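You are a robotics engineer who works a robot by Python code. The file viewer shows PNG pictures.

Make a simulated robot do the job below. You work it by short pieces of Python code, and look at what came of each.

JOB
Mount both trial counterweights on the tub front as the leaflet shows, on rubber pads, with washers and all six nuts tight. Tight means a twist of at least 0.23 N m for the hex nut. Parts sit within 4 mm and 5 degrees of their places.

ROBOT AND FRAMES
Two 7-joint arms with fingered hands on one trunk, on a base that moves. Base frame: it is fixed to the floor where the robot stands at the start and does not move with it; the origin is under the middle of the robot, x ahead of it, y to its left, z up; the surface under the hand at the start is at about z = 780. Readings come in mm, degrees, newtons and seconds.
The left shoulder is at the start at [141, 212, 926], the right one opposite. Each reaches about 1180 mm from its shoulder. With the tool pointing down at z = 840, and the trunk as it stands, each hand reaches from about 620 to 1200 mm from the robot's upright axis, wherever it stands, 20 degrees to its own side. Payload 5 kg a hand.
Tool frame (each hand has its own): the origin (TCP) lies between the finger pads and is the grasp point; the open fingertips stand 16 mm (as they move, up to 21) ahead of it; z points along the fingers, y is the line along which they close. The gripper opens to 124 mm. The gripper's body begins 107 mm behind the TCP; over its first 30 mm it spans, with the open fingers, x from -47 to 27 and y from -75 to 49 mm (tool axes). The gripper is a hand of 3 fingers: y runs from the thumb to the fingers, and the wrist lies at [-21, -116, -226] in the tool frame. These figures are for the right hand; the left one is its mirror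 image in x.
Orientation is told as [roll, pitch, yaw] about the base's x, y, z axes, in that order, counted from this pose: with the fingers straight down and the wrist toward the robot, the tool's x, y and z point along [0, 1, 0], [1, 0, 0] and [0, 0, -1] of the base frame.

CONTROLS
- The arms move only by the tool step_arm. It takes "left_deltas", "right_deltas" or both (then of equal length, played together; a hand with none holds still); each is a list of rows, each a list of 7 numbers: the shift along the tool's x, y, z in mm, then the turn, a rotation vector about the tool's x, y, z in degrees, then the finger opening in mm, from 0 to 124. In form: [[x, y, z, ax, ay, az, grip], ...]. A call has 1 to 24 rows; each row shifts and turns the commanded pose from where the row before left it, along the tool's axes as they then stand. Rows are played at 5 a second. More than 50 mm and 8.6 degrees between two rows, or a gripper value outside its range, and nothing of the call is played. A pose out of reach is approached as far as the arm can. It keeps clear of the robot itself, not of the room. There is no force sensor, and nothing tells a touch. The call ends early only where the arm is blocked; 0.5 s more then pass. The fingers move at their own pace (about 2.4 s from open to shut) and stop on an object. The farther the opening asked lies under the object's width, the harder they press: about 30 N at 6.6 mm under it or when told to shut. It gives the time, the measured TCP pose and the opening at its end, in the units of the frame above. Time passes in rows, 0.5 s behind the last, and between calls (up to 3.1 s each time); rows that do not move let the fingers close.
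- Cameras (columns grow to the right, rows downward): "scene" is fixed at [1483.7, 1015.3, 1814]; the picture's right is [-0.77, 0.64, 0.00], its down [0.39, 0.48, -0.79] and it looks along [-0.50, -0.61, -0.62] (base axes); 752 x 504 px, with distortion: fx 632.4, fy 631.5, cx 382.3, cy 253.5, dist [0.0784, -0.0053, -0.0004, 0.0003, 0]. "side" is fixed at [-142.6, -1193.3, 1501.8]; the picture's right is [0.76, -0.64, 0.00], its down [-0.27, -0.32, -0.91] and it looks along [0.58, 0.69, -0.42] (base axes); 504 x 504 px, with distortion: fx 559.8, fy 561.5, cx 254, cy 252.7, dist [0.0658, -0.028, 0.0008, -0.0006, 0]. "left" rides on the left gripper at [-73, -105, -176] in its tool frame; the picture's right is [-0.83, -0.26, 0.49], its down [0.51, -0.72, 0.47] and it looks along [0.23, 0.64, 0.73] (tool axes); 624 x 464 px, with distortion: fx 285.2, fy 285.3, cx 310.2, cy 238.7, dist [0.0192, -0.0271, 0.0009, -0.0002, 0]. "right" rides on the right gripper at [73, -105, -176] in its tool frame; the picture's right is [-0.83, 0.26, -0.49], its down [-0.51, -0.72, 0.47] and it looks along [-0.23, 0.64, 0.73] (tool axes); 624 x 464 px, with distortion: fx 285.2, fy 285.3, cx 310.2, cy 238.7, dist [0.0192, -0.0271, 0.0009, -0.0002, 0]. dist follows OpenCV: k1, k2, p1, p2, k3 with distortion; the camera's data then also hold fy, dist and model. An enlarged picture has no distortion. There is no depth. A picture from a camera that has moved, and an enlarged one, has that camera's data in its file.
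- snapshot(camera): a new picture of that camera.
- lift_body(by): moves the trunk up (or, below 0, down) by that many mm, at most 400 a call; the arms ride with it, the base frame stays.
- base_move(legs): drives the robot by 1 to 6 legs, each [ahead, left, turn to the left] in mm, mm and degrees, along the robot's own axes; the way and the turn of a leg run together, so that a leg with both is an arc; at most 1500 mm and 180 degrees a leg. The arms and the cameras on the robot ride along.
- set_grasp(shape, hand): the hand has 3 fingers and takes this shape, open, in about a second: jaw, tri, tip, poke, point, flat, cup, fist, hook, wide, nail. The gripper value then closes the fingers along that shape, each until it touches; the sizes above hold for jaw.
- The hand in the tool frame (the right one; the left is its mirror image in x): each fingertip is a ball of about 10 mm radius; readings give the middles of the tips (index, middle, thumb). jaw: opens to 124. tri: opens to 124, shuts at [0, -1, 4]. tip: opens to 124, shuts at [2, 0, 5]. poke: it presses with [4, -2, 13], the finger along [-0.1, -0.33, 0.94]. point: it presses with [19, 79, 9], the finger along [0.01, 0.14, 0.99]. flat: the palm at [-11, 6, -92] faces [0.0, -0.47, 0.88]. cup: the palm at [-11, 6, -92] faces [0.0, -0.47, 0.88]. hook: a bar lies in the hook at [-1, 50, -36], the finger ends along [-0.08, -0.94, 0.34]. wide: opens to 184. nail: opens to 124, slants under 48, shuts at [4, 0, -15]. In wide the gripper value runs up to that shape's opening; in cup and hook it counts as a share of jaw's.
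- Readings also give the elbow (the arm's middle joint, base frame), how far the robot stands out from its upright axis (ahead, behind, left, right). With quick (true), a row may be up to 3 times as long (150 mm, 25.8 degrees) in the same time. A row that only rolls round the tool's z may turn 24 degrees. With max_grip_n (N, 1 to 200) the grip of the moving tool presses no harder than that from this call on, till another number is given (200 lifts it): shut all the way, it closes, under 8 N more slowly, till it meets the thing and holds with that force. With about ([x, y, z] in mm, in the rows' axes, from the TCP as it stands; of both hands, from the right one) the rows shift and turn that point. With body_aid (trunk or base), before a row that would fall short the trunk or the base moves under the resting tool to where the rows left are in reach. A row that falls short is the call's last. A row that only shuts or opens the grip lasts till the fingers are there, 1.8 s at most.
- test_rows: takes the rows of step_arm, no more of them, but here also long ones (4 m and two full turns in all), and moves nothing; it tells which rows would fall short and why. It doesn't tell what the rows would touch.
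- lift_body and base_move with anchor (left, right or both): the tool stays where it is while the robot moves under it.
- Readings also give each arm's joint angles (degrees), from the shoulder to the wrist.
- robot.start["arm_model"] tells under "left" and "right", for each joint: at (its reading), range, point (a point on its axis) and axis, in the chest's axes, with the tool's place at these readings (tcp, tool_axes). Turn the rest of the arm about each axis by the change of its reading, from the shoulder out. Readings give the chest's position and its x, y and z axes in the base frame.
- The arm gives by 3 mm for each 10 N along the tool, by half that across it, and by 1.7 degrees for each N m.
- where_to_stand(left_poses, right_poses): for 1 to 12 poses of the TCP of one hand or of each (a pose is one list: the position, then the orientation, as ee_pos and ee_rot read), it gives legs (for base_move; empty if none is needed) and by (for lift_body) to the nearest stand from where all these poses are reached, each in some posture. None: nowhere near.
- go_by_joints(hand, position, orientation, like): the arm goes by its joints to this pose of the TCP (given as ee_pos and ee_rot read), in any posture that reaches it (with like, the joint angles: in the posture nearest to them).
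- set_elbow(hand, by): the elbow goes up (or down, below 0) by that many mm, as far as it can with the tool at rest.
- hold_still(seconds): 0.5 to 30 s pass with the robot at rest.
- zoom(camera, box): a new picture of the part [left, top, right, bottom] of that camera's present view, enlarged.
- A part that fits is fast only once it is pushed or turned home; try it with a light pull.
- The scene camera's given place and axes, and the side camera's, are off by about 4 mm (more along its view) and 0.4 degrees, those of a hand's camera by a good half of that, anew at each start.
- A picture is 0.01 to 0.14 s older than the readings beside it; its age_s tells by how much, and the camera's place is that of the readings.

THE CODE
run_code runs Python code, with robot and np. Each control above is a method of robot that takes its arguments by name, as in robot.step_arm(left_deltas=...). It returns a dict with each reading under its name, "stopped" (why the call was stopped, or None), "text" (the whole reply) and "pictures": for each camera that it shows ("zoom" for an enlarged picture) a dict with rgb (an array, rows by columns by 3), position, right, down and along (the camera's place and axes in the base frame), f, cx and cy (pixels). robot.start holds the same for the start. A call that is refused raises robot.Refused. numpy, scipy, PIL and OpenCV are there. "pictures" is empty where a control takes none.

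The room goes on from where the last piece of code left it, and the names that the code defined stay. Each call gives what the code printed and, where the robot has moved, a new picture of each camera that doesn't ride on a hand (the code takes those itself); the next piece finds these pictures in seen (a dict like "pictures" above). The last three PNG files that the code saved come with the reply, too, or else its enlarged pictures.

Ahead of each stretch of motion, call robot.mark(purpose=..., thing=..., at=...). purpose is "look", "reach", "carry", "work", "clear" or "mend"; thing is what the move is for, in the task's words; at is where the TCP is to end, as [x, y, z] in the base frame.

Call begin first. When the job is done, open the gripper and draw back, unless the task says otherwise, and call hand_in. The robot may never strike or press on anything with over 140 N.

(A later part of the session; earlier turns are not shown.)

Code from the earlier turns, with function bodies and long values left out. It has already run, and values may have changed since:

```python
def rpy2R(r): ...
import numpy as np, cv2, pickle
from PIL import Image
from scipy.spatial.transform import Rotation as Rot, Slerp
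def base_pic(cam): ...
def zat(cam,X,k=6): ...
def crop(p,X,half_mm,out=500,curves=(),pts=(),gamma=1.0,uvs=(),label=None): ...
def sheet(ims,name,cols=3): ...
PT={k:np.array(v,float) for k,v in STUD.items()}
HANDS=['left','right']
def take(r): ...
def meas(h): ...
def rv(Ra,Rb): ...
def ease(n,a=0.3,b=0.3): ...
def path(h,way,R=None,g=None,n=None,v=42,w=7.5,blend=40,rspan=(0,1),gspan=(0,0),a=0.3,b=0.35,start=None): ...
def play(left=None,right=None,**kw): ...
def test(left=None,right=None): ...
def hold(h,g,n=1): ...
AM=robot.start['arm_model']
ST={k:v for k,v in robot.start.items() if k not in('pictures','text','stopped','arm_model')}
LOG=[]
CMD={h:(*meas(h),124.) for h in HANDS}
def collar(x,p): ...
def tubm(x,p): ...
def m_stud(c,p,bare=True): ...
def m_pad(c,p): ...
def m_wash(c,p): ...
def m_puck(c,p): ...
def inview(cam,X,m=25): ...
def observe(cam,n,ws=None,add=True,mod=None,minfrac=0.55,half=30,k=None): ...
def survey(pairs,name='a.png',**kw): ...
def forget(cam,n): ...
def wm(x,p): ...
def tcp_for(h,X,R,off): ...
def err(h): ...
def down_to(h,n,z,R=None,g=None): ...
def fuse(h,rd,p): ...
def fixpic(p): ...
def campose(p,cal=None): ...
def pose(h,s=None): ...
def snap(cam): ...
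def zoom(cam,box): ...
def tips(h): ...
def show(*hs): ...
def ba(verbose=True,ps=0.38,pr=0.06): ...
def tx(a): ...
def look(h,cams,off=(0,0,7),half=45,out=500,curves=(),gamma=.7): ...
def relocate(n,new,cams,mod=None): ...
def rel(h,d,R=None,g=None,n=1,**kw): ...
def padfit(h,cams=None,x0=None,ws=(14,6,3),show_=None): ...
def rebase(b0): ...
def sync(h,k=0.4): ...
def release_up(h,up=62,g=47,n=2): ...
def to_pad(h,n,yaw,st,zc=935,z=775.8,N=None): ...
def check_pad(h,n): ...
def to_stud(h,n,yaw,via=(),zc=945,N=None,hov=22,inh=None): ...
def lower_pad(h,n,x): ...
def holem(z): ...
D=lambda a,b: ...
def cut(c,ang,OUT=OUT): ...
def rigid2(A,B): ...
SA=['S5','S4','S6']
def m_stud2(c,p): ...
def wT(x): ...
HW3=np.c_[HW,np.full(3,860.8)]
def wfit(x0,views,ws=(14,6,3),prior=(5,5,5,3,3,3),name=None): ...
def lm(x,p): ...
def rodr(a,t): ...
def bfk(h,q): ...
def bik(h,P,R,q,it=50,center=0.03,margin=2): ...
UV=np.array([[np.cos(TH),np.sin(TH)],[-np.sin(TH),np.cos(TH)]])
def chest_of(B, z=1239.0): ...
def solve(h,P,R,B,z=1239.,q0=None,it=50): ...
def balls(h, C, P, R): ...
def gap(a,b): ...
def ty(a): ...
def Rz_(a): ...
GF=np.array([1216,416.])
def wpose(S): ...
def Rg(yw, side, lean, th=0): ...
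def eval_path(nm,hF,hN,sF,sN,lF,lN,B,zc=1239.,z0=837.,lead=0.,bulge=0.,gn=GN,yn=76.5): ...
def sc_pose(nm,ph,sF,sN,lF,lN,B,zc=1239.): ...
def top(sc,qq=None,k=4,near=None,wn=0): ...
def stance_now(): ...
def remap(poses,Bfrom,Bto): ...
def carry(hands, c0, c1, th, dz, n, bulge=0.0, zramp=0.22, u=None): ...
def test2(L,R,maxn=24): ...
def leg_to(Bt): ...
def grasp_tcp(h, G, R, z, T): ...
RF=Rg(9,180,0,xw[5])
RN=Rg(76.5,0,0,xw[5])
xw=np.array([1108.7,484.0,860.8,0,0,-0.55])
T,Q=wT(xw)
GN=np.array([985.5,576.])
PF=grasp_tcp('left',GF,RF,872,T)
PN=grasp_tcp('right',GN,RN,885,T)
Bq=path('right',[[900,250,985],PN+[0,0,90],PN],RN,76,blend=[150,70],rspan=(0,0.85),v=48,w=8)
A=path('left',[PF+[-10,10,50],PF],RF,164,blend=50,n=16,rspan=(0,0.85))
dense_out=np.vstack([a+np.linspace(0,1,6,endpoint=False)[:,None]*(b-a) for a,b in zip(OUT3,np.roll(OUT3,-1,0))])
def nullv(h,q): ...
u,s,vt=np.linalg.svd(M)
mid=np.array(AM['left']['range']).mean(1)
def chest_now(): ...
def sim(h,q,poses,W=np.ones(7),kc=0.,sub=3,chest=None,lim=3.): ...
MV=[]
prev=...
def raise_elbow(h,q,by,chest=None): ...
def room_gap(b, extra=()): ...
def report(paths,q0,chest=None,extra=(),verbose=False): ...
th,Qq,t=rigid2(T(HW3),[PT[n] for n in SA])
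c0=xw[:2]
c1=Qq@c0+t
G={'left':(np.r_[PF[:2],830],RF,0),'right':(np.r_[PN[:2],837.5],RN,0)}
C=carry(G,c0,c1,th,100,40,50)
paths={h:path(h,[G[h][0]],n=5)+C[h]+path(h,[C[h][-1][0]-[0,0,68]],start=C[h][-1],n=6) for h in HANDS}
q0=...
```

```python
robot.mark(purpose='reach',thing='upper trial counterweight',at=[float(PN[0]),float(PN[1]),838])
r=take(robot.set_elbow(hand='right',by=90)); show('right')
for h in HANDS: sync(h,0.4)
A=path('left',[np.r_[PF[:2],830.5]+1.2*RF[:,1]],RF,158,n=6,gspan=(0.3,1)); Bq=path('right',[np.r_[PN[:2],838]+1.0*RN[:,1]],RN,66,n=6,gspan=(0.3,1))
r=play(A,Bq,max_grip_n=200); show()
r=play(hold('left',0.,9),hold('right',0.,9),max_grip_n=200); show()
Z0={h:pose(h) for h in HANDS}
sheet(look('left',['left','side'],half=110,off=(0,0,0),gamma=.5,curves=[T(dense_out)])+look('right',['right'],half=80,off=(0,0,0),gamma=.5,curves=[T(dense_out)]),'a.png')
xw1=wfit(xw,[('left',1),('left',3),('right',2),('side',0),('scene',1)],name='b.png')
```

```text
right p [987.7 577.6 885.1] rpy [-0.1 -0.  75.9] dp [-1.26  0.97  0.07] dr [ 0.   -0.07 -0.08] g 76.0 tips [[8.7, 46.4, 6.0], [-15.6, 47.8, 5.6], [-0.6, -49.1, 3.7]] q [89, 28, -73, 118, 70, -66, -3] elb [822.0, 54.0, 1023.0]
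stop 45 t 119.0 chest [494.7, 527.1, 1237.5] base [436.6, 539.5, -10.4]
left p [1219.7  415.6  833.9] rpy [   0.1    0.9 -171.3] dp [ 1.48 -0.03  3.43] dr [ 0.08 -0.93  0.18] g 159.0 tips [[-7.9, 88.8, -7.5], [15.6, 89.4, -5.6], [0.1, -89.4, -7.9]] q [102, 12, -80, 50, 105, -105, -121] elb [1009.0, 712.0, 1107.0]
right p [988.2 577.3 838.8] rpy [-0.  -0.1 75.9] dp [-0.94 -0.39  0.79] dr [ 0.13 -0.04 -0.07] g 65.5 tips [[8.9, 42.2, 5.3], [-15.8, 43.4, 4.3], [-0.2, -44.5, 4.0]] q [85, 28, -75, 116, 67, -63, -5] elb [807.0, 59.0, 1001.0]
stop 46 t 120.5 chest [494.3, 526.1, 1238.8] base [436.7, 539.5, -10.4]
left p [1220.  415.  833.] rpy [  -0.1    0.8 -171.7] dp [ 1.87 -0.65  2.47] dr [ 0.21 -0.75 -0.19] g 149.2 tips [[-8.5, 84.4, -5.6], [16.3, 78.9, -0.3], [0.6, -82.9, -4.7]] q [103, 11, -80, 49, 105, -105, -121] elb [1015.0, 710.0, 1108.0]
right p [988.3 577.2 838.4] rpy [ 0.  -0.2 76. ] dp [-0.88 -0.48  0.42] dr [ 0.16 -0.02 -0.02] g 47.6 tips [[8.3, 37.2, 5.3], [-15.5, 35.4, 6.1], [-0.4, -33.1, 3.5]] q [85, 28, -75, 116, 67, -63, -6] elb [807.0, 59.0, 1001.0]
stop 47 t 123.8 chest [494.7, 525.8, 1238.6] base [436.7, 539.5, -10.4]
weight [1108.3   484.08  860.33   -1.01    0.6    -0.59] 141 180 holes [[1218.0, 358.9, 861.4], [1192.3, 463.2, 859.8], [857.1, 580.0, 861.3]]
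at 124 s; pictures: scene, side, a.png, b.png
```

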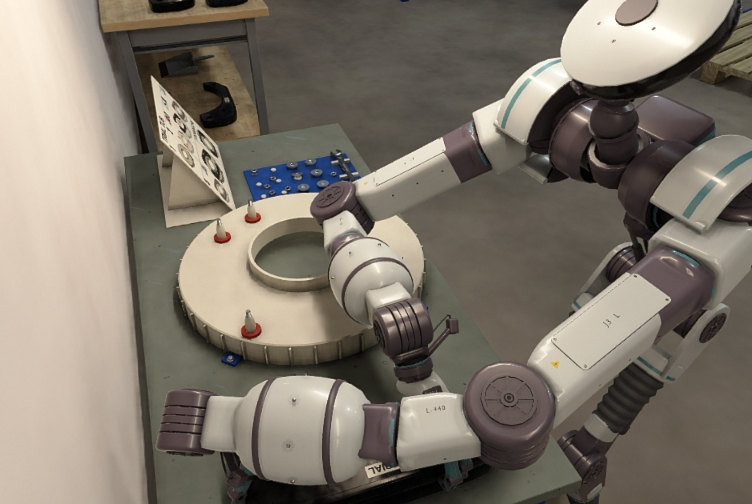

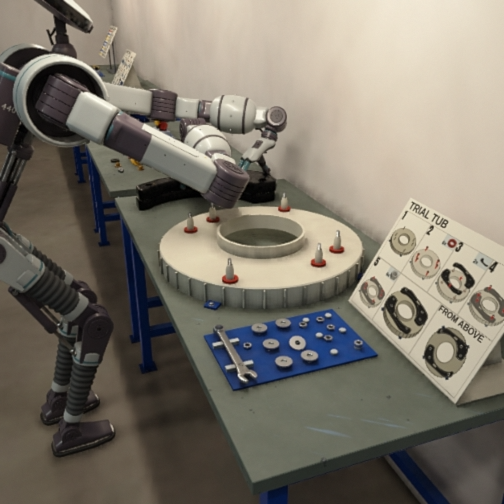

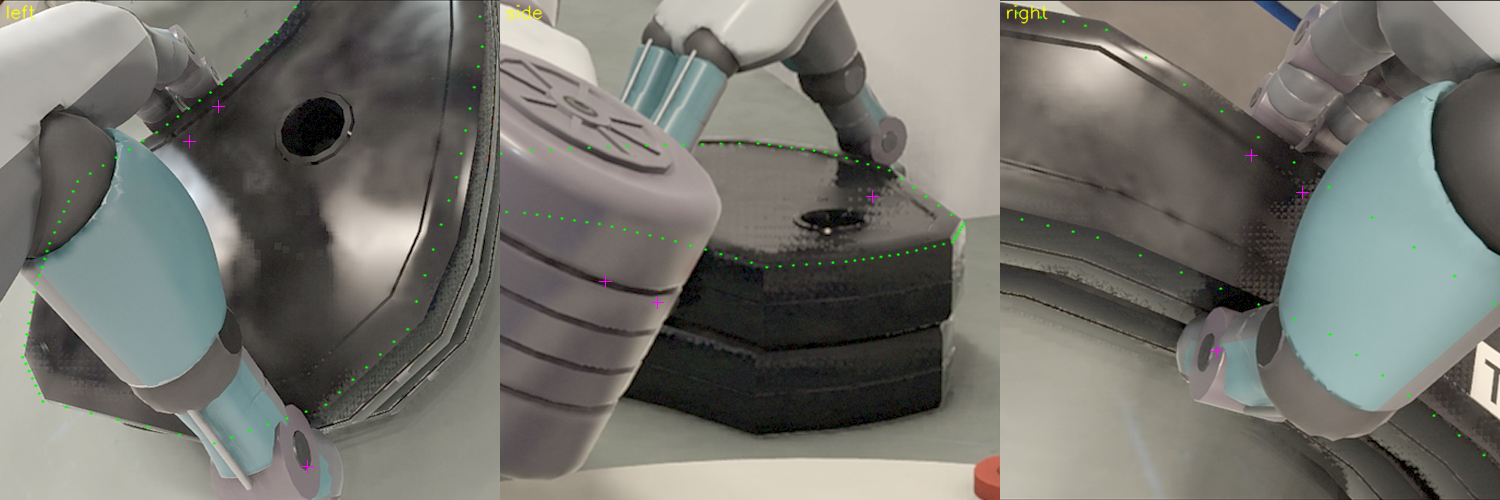

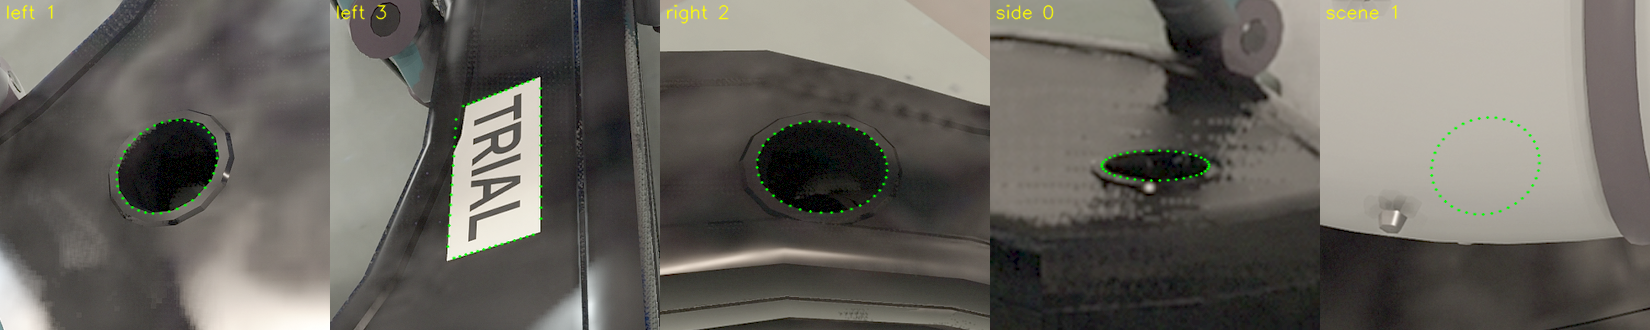

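```python
Tl=tips('left'); print(Tl, tips('right'))
ims=[]
for c,X,half in[('side',Tl[2]+[0,0,20],45),('left',Tl[2]+[0,0,10],45),('scene',Tl[2]+[0,0,10],45),('left',Tl[:2].mean(0)+[0,0,20],45),('right',Tl[:2].mean(0)+[0,0,20],45),('right',tips('right')[2]+[0,0,10],45)]:
    if inview(c,X,0):
        ims.append(crop(zat(c,X,5 if c in('side','scene') else 2.5),X,half,500,pts=list(Tl)+list(tips('right')),gamma=.45,label=c,curves=[T(dense_out)]))
sheet(ims,'a.png')
Image.fromarray((255*(np.asarray(base_pic('right')['rgb'])/255.)**.6).astype(np.uint8)).resize((1248,928)).save('c.png')
```

```text
[[1135.24  411.21  837.44]
 [1144.32  387.48  832.17]
 [1302.1   426.32  838.79]] [[ 989.27  615.28  833.23]
 [1011.92  607.76  832.42]
 [ 980.65  544.97  834.83]]
at 124 s; pictures: a.png, c.png
```

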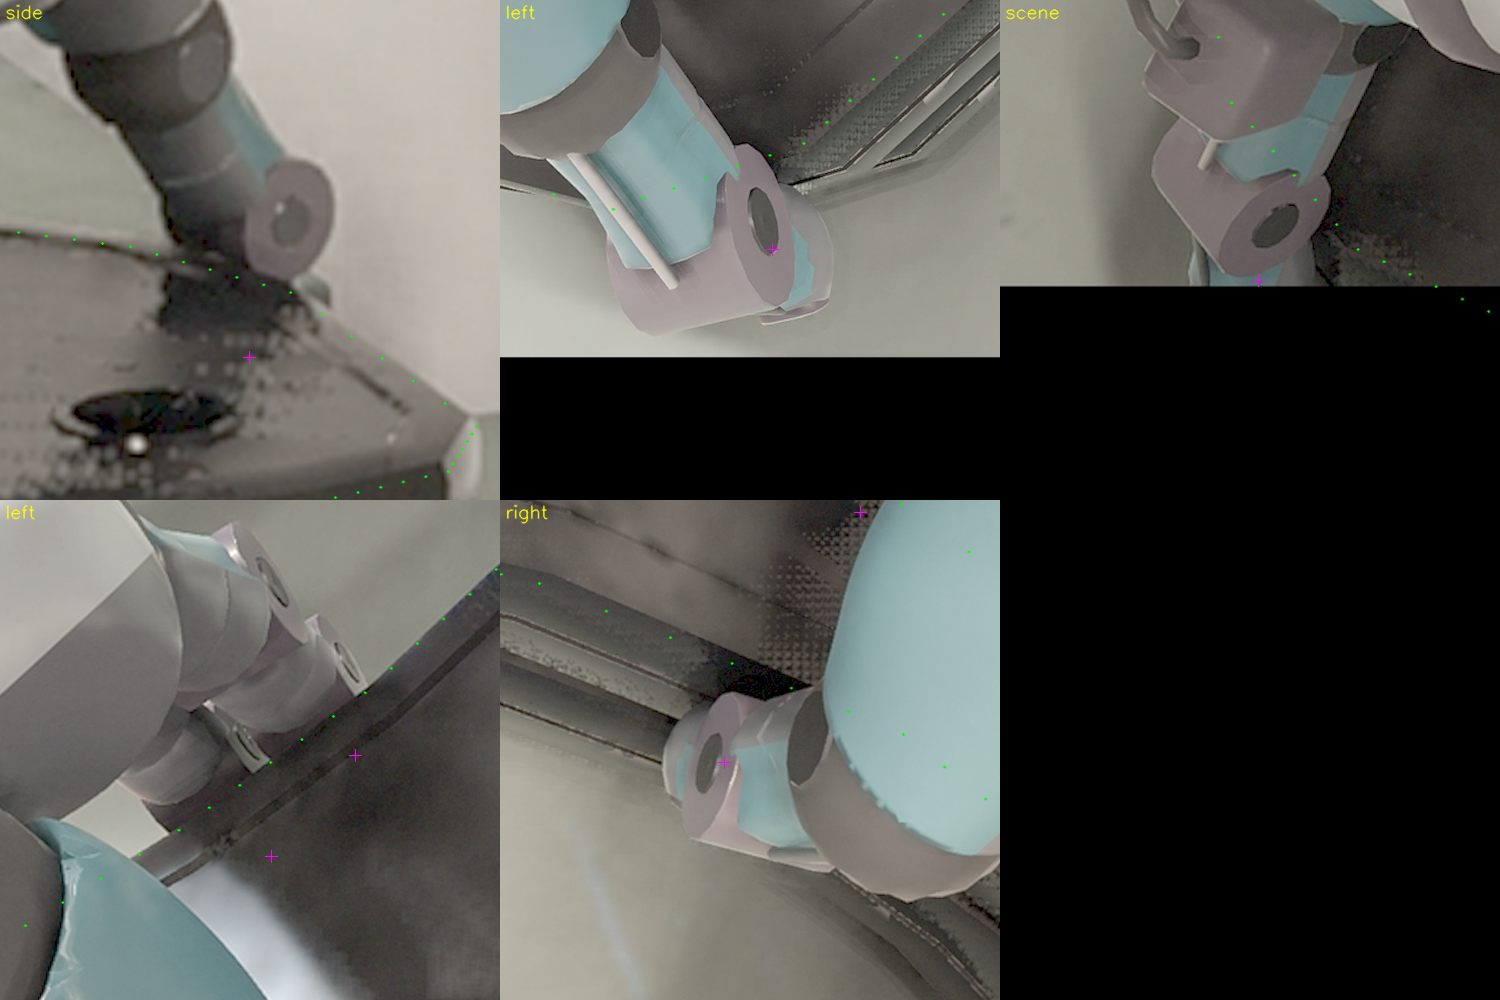

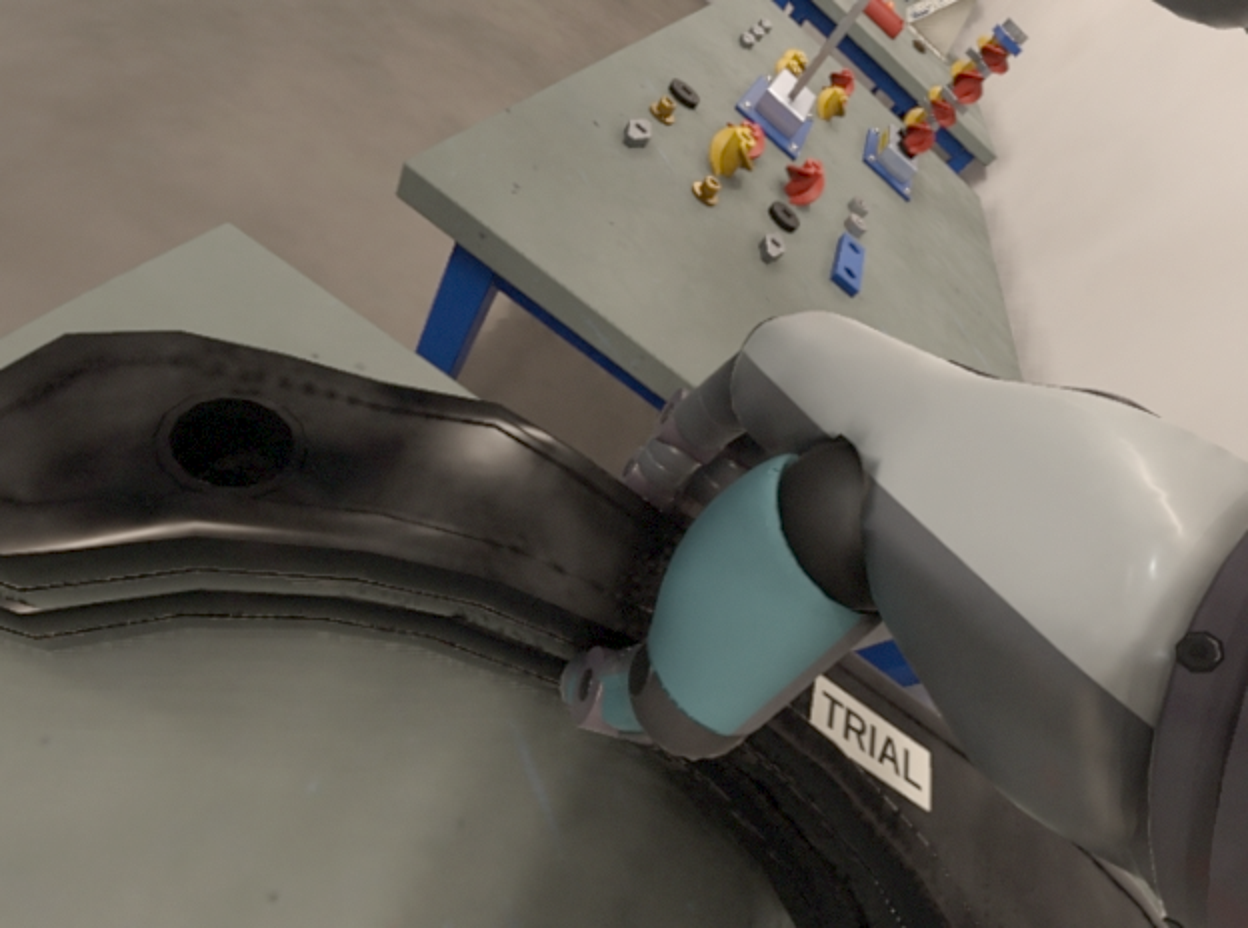

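```python
robot.mark(purpose='mend',thing='upper trial counterweight',at=list(CMD['left'][0]+[0,0,11]))
p,R,g=CMD['left']
A=[(p,R,156.)]+path('left',[np.r_[p[:2],841.5]],g=156,n=2,start=(p,R,156.)); A+=[(A[-1][0],R,0.)]*8
r=play(A); show()
Z0={h:pose(h) for h in HANDS}; C0={h:CMD[h] for h in HANDS}
VA=[('left',1),('left',3),('right',2),('right',3),('side',0)]
xw1=wfit(xw,VA)
def inhand(x):
    T,Q=wT(x); o={}
    for h,G in(('left',GF),('right',GN)):
        P,R=pose(h); o[h]=((T(np.r_[G,860.8])-P)@R).round(1)
    return o
print(inhand(xw1))
```

```text
left p [1218.9  414.4  843.2] rpy [  -0.2    0.4 -171.9] dp [ 0.75 -1.26  1.73] dr [ 0.27 -0.36 -0.34] g 144.3 tips [[-8.3, 81.5, -3.4], [16.8, 78.3, 1.2], [1.0, -82.1, -4.1]] q [103, 11, -81, 50, 106, -106, -121] elb [1015.0, 709.0, 1118.0]
right p [988.  577.5 838.6] rpy [ 0.  -0.2 76. ] dp [-1.14 -0.13  0.62] dr [ 0.2  -0.03  0.06] g 47.5 tips [[8.3, 37.2, 5.3], [-15.5, 35.4, 6.1], [-0.4, -33.1, 3.5]] q [85, 28, -75, 116, 67, -63, -6] elb [808.0, 57.0, 1002.0]
stop 48 t 127.6 chest [493.9, 526.2, 1240.8] base [436.7, 539.5, -10.4]
weight [1107.79  484.28  861.13   -0.24    0.12   -0.63] 205 236 holes [[1217.4, 359.0, 861.4], [1191.8, 463.3, 861.0], [856.6, 580.4, 861.2]]
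{'left': array([  0.1,   0.2, -18. ]), 'right': array([ -2. ,  -0.3, -22.4])}
at 128 s; pictures: scene, side, 567_zoom.png, 568_zoom.png, 570_zoom.png
```

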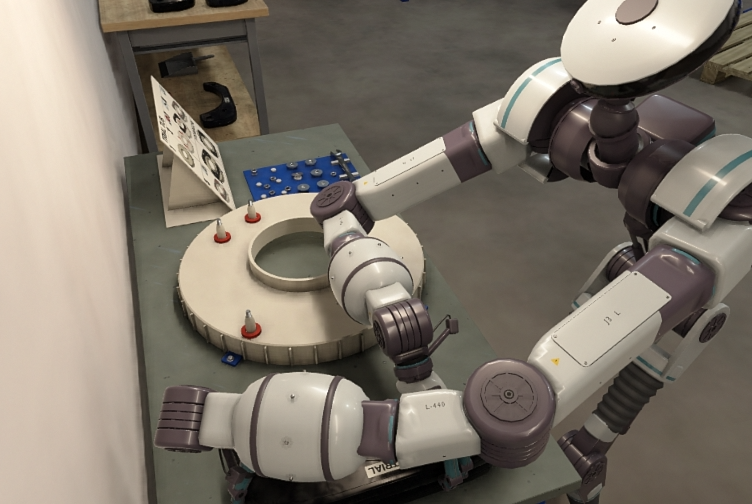

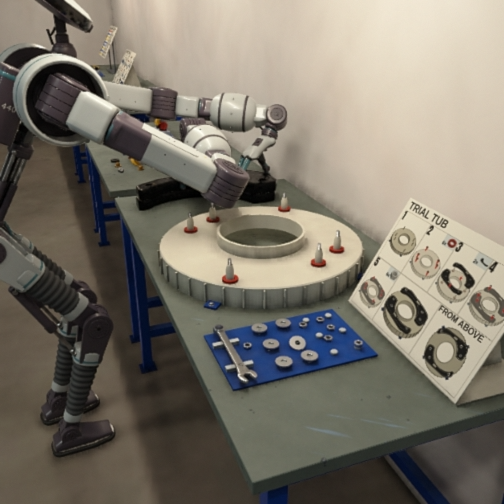

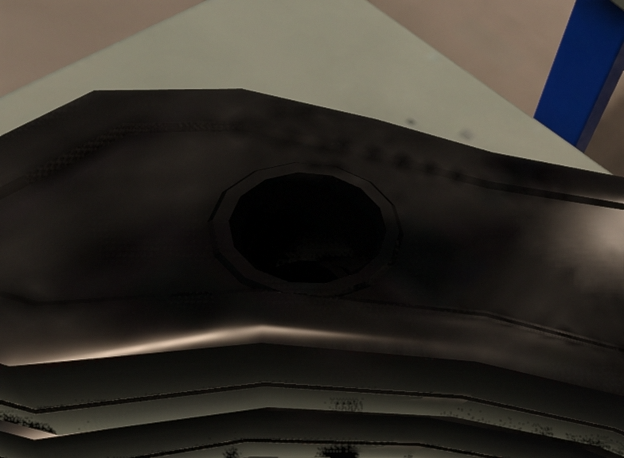

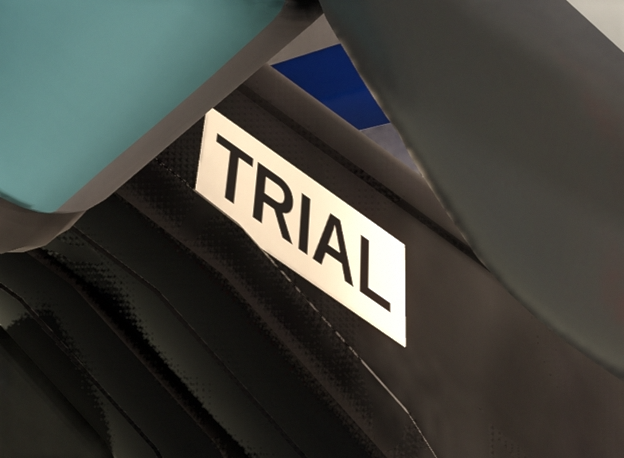

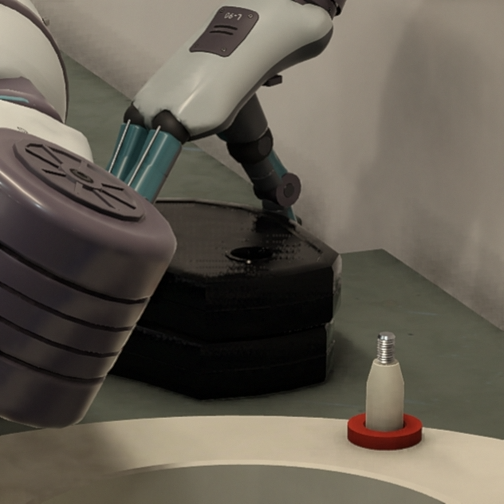

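```python
robot.mark(purpose='carry',thing='upper trial counterweight',at=list(CMD['left'][0]+[0,0,20]))
r=play(rel('left',[0,0,20],n=6),rel('right',[0,0,20],n=6)); show()
dz=np.mean([pose(h)[0][2]-Z0[h][0][2] for h in HANDS])
for g0 in(dz,dz/2):
    xw2=wfit(xw1+[0,0,g0,0,0,0],VA,ws=(30,14,6,3),prior=(8,8,8,5,5,5),name='b.png'); print(inhand(xw2))
```

```text
left p [1220.7  415.   857.4] rpy [  -0.4    0.2 -171.7] dp [ 2.56 -0.62 -4.05] dr [ 0.4  -0.13 -0.15] g 144.1 tips [[-8.5, 81.2, -3.0], [15.0, 78.8, 1.1], [0.3, -82.6, -3.9]] q [104, 12, -80, 51, 106, -106, -120] elb [1017.0, 712.0, 1123.0]
right p [988.7 577.9 856.8] rpy [ 0.4 -0.  76.2] dp [-0.45  0.25 -1.21] dr [0.13 0.37 0.2 ] g 45.7 tips [[8.3, 37.2, 5.3], [-15.5, 35.4, 6.1], [0.6, -33.1, 2.6]] q [86, 28, -74, 116, 68, -65, -5] elb [812.0, 58.0, 1011.0]
stop 49 t 129.3 chest [497.3, 527.1, 1240.6] base [436.7, 539.5, -10.4]
weight [1108.85  484.87  876.37    0.06    0.88   -0.32] 173 234 holes [[1219.1, 360.2, 874.6], [1193.0, 464.4, 875.1], [857.2, 579.6, 880.3]]
{'left': array([ -0.5,   0.6, -17.1]), 'right': array([ -1.9,  -0.8, -21.5])}
weight [1108.87  484.89  876.39    0.09    0.87   -0.31] 173 234 holes [[1219.2, 360.2, 874.5], [1193.0, 464.4, 875.1], [857.2, 579.6, 880.4]]
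{'left': array([ -0.6,   0.5, -17.1]), 'right': array([ -1.9,  -0.8, -21.6])}
at 129 s; pictures: scene, side, b.png
```

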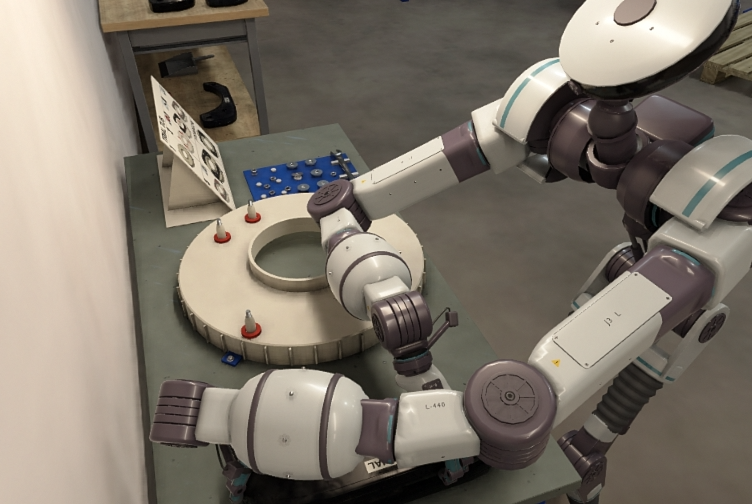

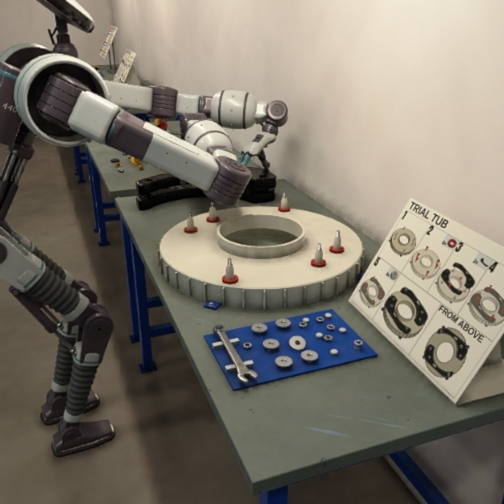

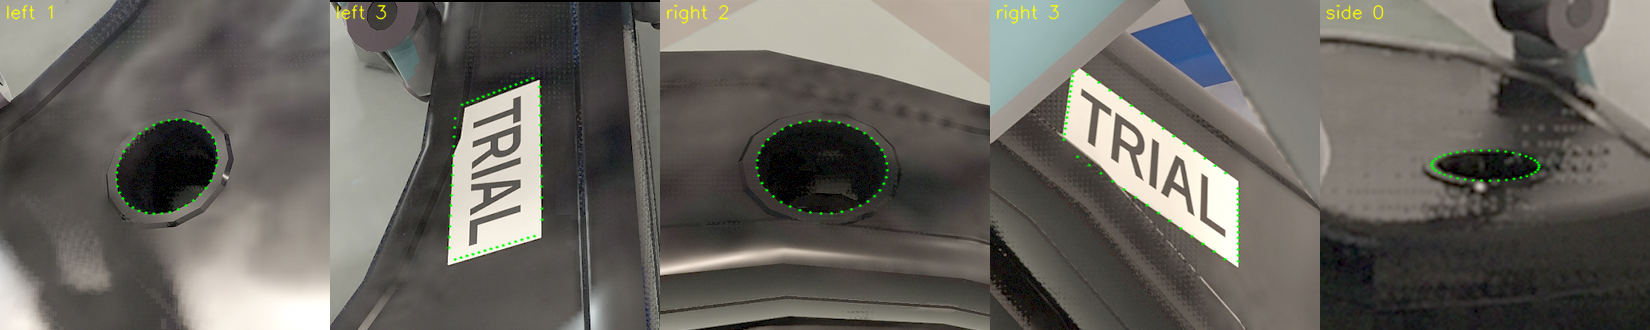

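```python
def carry2(hands,c0,c1,th,dz,s0,s1,n,bulge=0.,zramp=None,a=0.35,b=0.35):
    out={h:[] for h in hands}; c0=np.r_[c0[:2],0]; c1=np.r_[c1[:2],0]
    for i,u in enumerate(ease(n,a,b)):
        s=s0+(s1-s0)*u; f=1 if zramp is None else min(1,(i+1)/n/zramp); f=f*f*(3-2*f); Q=Rz_(th*s); c=c0+(c1-c0)*s+np.r_[UV[0],0]*bulge*4*s*(1-s)
        for h,(p,R,g) in hands.items(): out[h].append((c+Q@(p-c0)+[0,0,dz[h]*f],Q@R,g))
    return out
T2,_=wT(xw2); th,Qq,t=rigid2(T2(HW3),[PT[n] for n in SA]); c0=xw2[:2]; c1=Qq@c0+t; print(th,c1)
G0={h:CMD[h] for h in HANDS}; DZ={'left':85.,'right':81.5}
C1=carry2(G0,c0,c1,th,DZ,0,0.36,17,50,zramp=0.55,a=0.55); C2=carry2(G0,c0,c1,th,DZ,0.36,1,23,50)
q0={h:ST[h+'_joint angles'] for h in HANDS}
print(report({h:C1[h]+C2[h] for h in HANDS},q0)); tt=test(C1['left']+C2['left'],C1['right']+C2['right']); print(tt.split('\n')[0])
if tt.startswith('every'):
    robot.mark(purpose='carry',thing='upper trial counterweight',at=list(C2['left'][-1][0]))
    r=play(C1['left'],C1['right']); show()
    s=0.36; cm=c0+(c1-c0)*s+UV[0]*50*4*s*(1-s)
    xw3=wfit(np.array([*cm,xw2[2]+83.3,0,0,xw2[5]+th*s]),[('left',1),('left',3),('right',2),('right',3)],ws=(30,14,6,3),prior=(8,8,8,5,5,5),name='b.png'); print(inhand(xw3))
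```

```text
90.54039563787678 [724.36  64.5 ]
 | left margin 8 (j6) room 51 dq 8.4 err 0.0 end [102, 7, -86, 122, 52, -73, 45] | right margin 10 (j6) room 40 dq 5.8 err 0.0 end [78, 105, -66, 128, 106, -105, -152] | gap 95
every row is in reach
left p [1145.5  318.5  940.9] rpy [  -0.4    0.6 -139.3] dp [ 2.23 -0.17 -5.55] dr [ 0.67 -0.18 -0.36] g 144.1 tips [[-8.0, 81.2, -2.5], [16.4, 77.9, 0.4], [0.3, -82.6, -3.9]] q [104, 17, -75, 73, 110, -87, -75] elb [1017.0, 754.0, 1131.0]
right p [864.1 331.2 937.4] rpy [  0.3  -0.1 108.7] dp [ 1.08 -0.58 -2.09] dr [-0.01  0.32  0.14] g 45.5 tips [[7.3, 36.6, 4.7], [-15.6, 33.8, 5.0], [0.6, -33.1, 2.6]] q [86, 59, -63, 130, 107, -77, -54] elb [645.0, -115.0, 1100.0]
stop 50 t 133.1 chest [497.1, 526.0, 1240.1] base [436.7, 539.6, -10.4]
weight [1014.18  317.12  957.98    0.37    0.04   32.16] 117 184 holes [[1174.2, 271.2, 957.6], [1096.2, 345.0, 958.1], [751.0, 261.9, 957.8]]
{'left': array([ -0. ,   0.1, -16.9]), 'right': array([ -0.7,  -0.5, -20.8])}
at 133 s; pictures: scene, side, b.png
```

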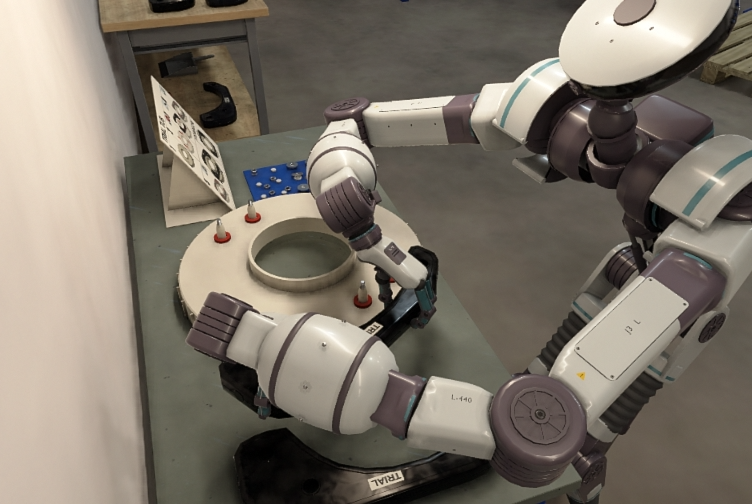

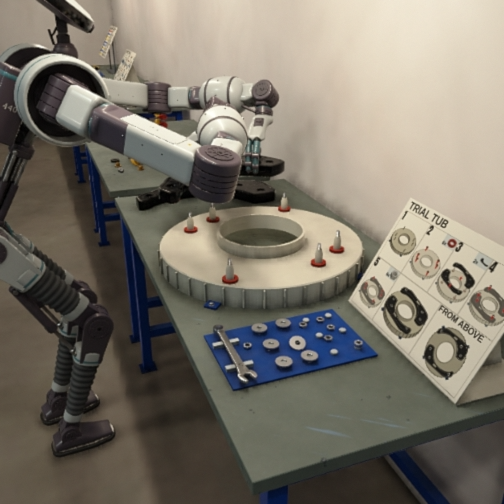

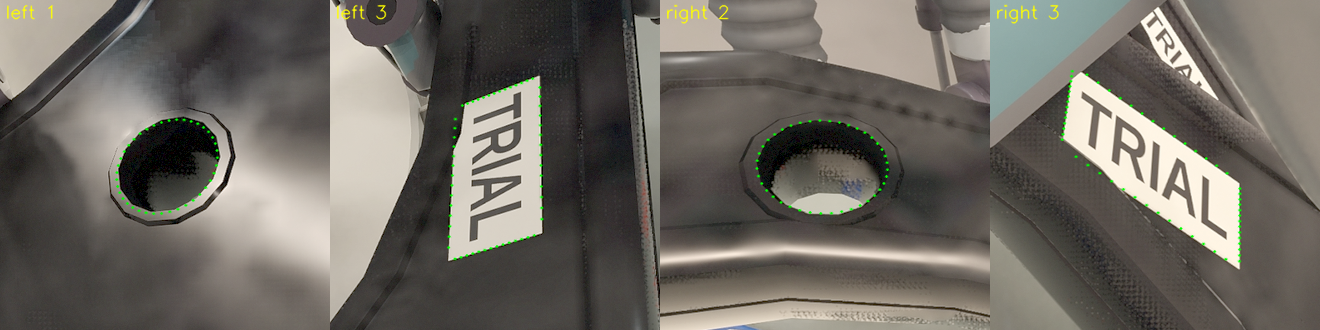

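```python
r=play(C2['left'],C2['right']); show()
x0=np.array([*c1,957.5,0,0,xw2[5]+th])
VV=[(c,f) for c,f in [('left',1),('left',3),('right',2),('right',3),('side',0),('side',1),('side',2),('scene',0),('scene',1),('scene',2)]]
xw4=wfit(x0,VV,ws=(24,12,6,3),prior=(8,8,8,5,5,5),name='b.png'); print(inhand(xw4))
print(np.array([PT[n] for n in SA])-wT(xw4)[0](HW3))
```

```text
left p [793.2 173.7 942.7] rpy [  0.    0.8 -81.2] dp [ 0.58 -0.71 -3.83] dr [ 0.83  0.11 -0.25] g 144.1 tips [[-8.0, 81.2, -2.5], [14.5, 77.6, 0.7], [0.3, -82.6, -3.9]] q [103, 7, -87, 122, 53, -72, 45] elb [1010.0, 673.0, 1108.0]
right p [632.4 -58.3 937. ] rpy [ -0.4  -0.3 166.8] dp [-0.36 -2.23 -2.48] dr [0.5  0.23 0.3 ] g 45.4 tips [[7.3, 36.6, 4.7], [-15.6, 33.8, 5.0], [0.6, -33.1, 2.6]] q [78, 104, -67, 128, 106, -106, -152] elb [334.0, -136.0, 1297.0]
stop 51 t 138.0 chest [495.2, 522.9, 1240.3] base [436.7, 539.6, -10.4]
weight [724.3   61.24 957.74   0.24   0.22  90.19] 226 345 holes [[848.0, 172.6, 957.8], [744.1, 145.6, 958.0], [631.8, -191.3, 957.0]]
{'left': array([ -0.4,   0.4, -15.3]), 'right': array([ -0.8,  -1. , -20.6])}
[[ -0.13   3.17 -55.29]
 [ -0.02   3.19 -55.57]
 [  0.37   3.45 -54.54]]
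at 138 s; pictures: scene, side, b.png
```

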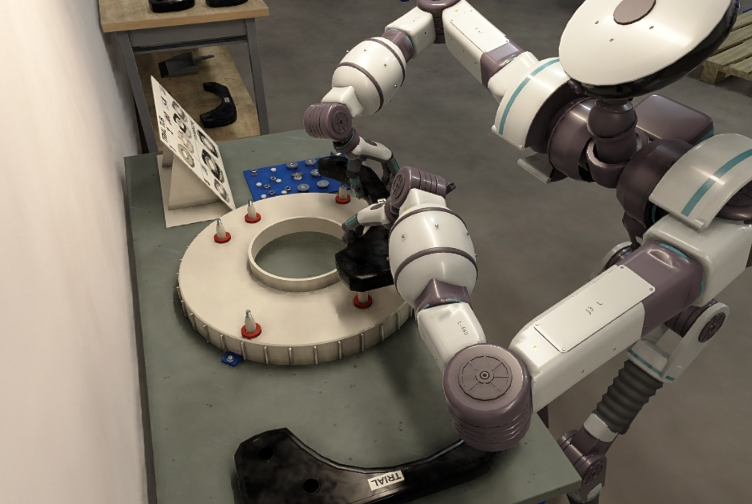

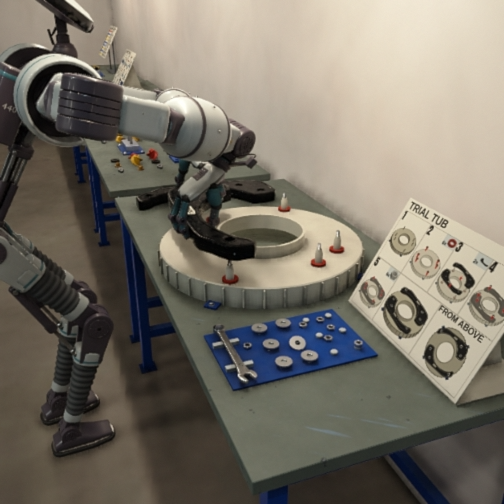

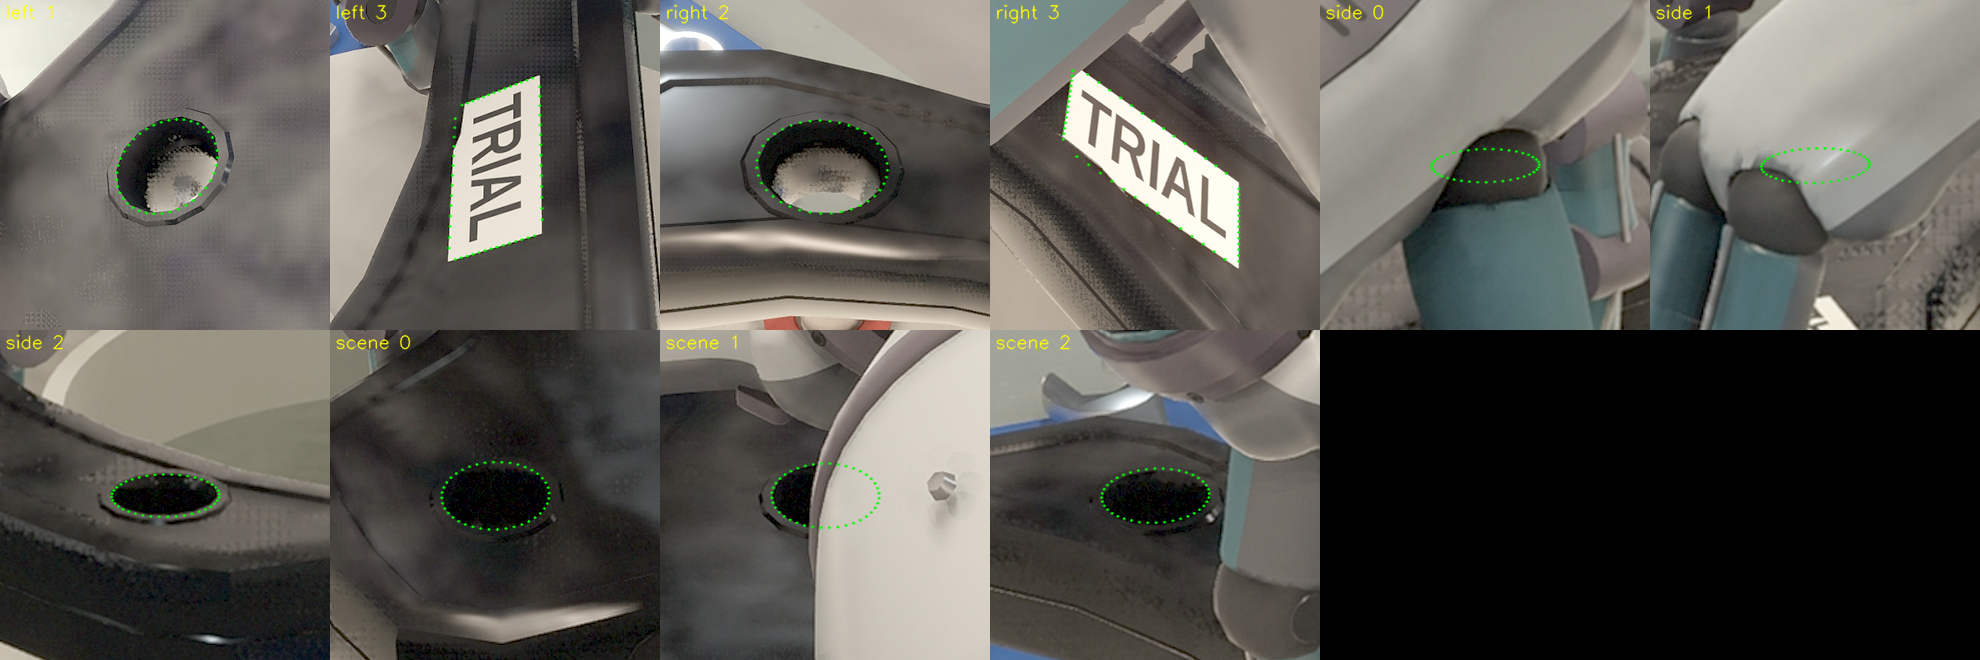

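```python
d=np.array([0.05,3.3,0])
A=path('left',[CMD['left'][0]+d+[0,0,-12],CMD['left'][0]+d+[0,0,-71.5]],n=12,blend=8,b=0.5); Bq=path('right',[CMD['right'][0]+d+[0,0,-12],CMD['right'][0]+d+[0,0,-69.5]],n=12,blend=8,b=0.5)
robot.mark(purpose='carry',thing='upper trial counterweight',at=list(A[-1][0]))
r=play(A,Bq); show()
VV=[('left',1),('left',3),('right',2),('right',3),('side',2),('scene',0)]
xw5=wfit(xw4+[0,3.3,-68,0,0,0],VV,ws=(14,6,3),prior=(8,8,8,5,5,5),name='b.png'); print(inhand(xw5))
print(np.array([PT[n] for n in SA])-wT(xw5)[0](HW3))
```

```text
left p [793.2 176.5 873.6] rpy [  0.    0.5 -81.3] dp [ 0.56 -1.3  -1.38] dr [ 0.52  0.07 -0.34] g 144.1 tips [[-8.6, 81.3, -3.1], [14.5, 77.6, 0.7], [0.3, -82.6, -3.9]] q [98, 8, -92, 121, 46, -68, 44] elb [1000.0, 685.0, 1066.0]
right p [631.6 -54.6 868.5] rpy [ -0.3  -0.2 166.7] dp [-1.19 -1.82 -1.46] dr [0.33 0.14 0.14] g 45.4 tips [[7.3, 36.6, 4.7], [-15.6, 33.8, 5.0], [0.6, -33.1, 2.6]] q [75, 101, -72, 126, 100, -99, -152] elb [355.0, -150.0, 1280.0]
stop 52 t 141.1 chest [495.1, 523.9, 1239.4] base [436.6, 539.5, -10.4]
weight [723.94  64.25 889.11  -0.23  -0.25  89.89] 159 222 holes [[848.2, 175.0, 889.2], [744.1, 148.5, 888.9], [630.1, -187.8, 889.7]]
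{'left': array([ -0.2,   0.6, -15.3]), 'right': array([ -0.5,  -0.9, -20.7])}
[[-0.34  0.81 13.26]
 [-0.1   0.28 13.6 ]
 [ 2.07 -0.05 12.74]]
at 141 s; pictures: scene, side, b.png
```

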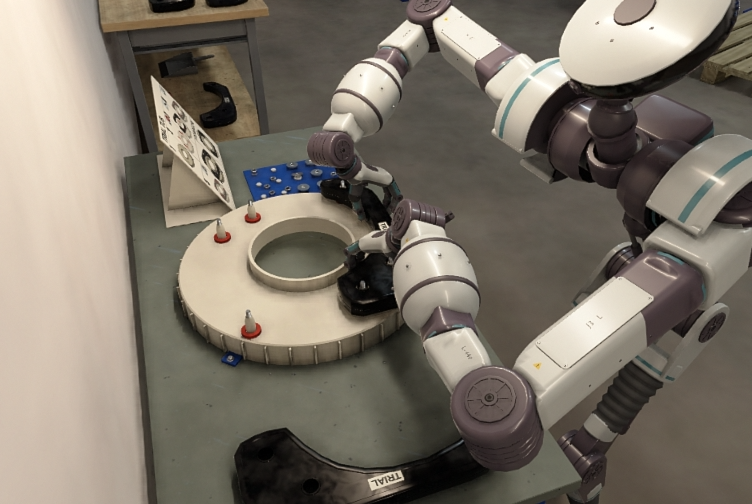

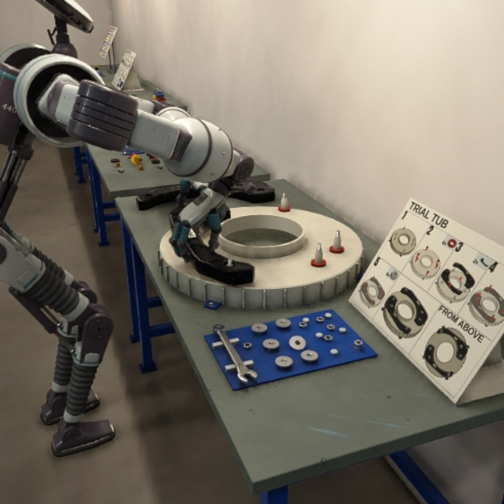

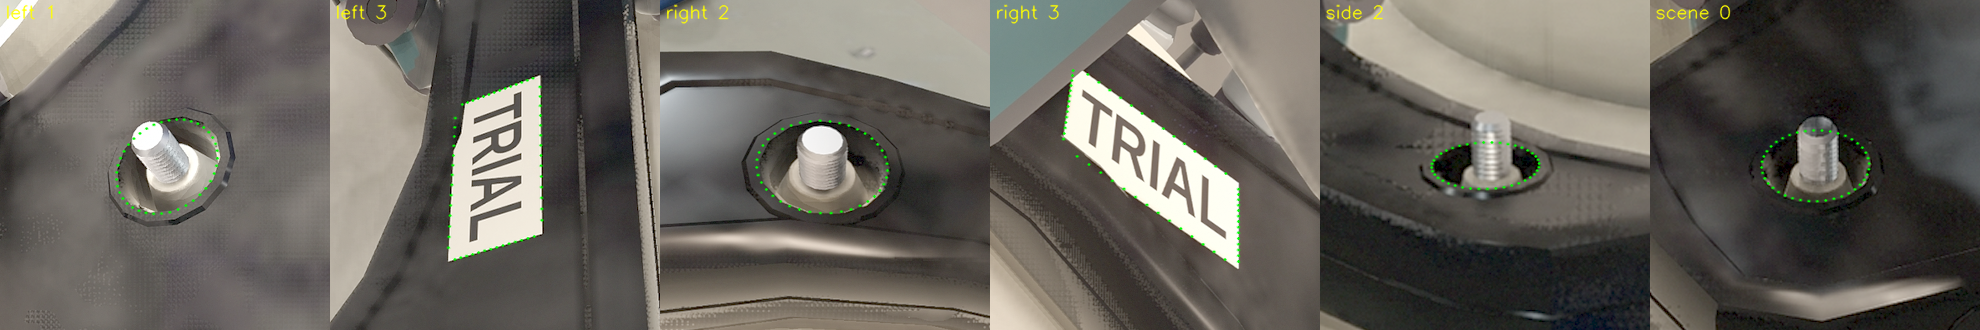

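```python
robot.mark(purpose='clear',thing='upper trial counterweight',at=list(CMD['left'][0]+[0,0,95]))
A=rel('left',[0,0,-1.2]); Bq=rel('right',[1.0,0,-1.3])
A+=[(A[-1][0],A[-1][1],159.)]*3; Bq+=[(Bq[-1][0],Bq[-1][1],68.)]*3
r=play(A,Bq); show()
xw6=wfit(xw5,VV,ws=(14,6,3),prior=(8,8,8,5,5,5),name='b.png'); print(np.array([PT[n] for n in SA])-wT(xw6)[0](HW3))
xb=wfit(np.array([1104.4,484.9,821.2,0,0,0]),[('scene',0),('scene',1),('scene',3),('side',2),('side',0),('side',1)],ws=(20,10,5,3),prior=(8,8,0.3,.05,.05,3),name='a.png')
```

```text
left p [792.7 177.2 873. ] rpy [  0.1  -0.1 -81.2] dp [ 0.11 -0.59 -0.84] dr [-0.09 -0.07 -0.25] g 159.4 tips [[-7.7, 89.3, -8.2], [16.6, 89.3, -6.6], [0.4, -90.4, -8.1]] q [99, 8, -92, 121, 46, -68, 45] elb [1002.0, 686.0, 1071.0]
right p [633.6 -53.4 868.5] rpy [ -0.2  -0.2 166.6] dp [-0.19 -0.58 -0.24] dr [0.28 0.14 0.07] g 68.4 tips [[8.6, 44.4, 5.7], [-16.2, 43.8, 5.1], [0.0, -45.1, 4.2]] q [75, 101, -72, 126, 100, -99, -152] elb [355.0, -147.0, 1279.0]
stop 53 t 143.2 chest [495.1, 525.5, 1239.0] base [436.7, 539.5, -10.4]
weight [724.57  64.27 888.77  -0.36  -0.46  89.83] 153 214 holes [[849.0, 174.9, 889.1], [744.9, 148.5, 888.4], [630.5, -187.7, 889.6]]
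[[-1.09  0.92 13.38]
 [-0.82  0.29 14.05]
 [ 1.7  -0.16 12.86]]
weight [1104.63  485.04  821.34    0.01    0.02    0.01] 208 260 holes [[1215.7, 361.0, 821.3], [1188.9, 465.0, 821.3], [852.4, 578.3, 821.4]]
at 143 s; pictures: scene, side, b.png, a.png
```

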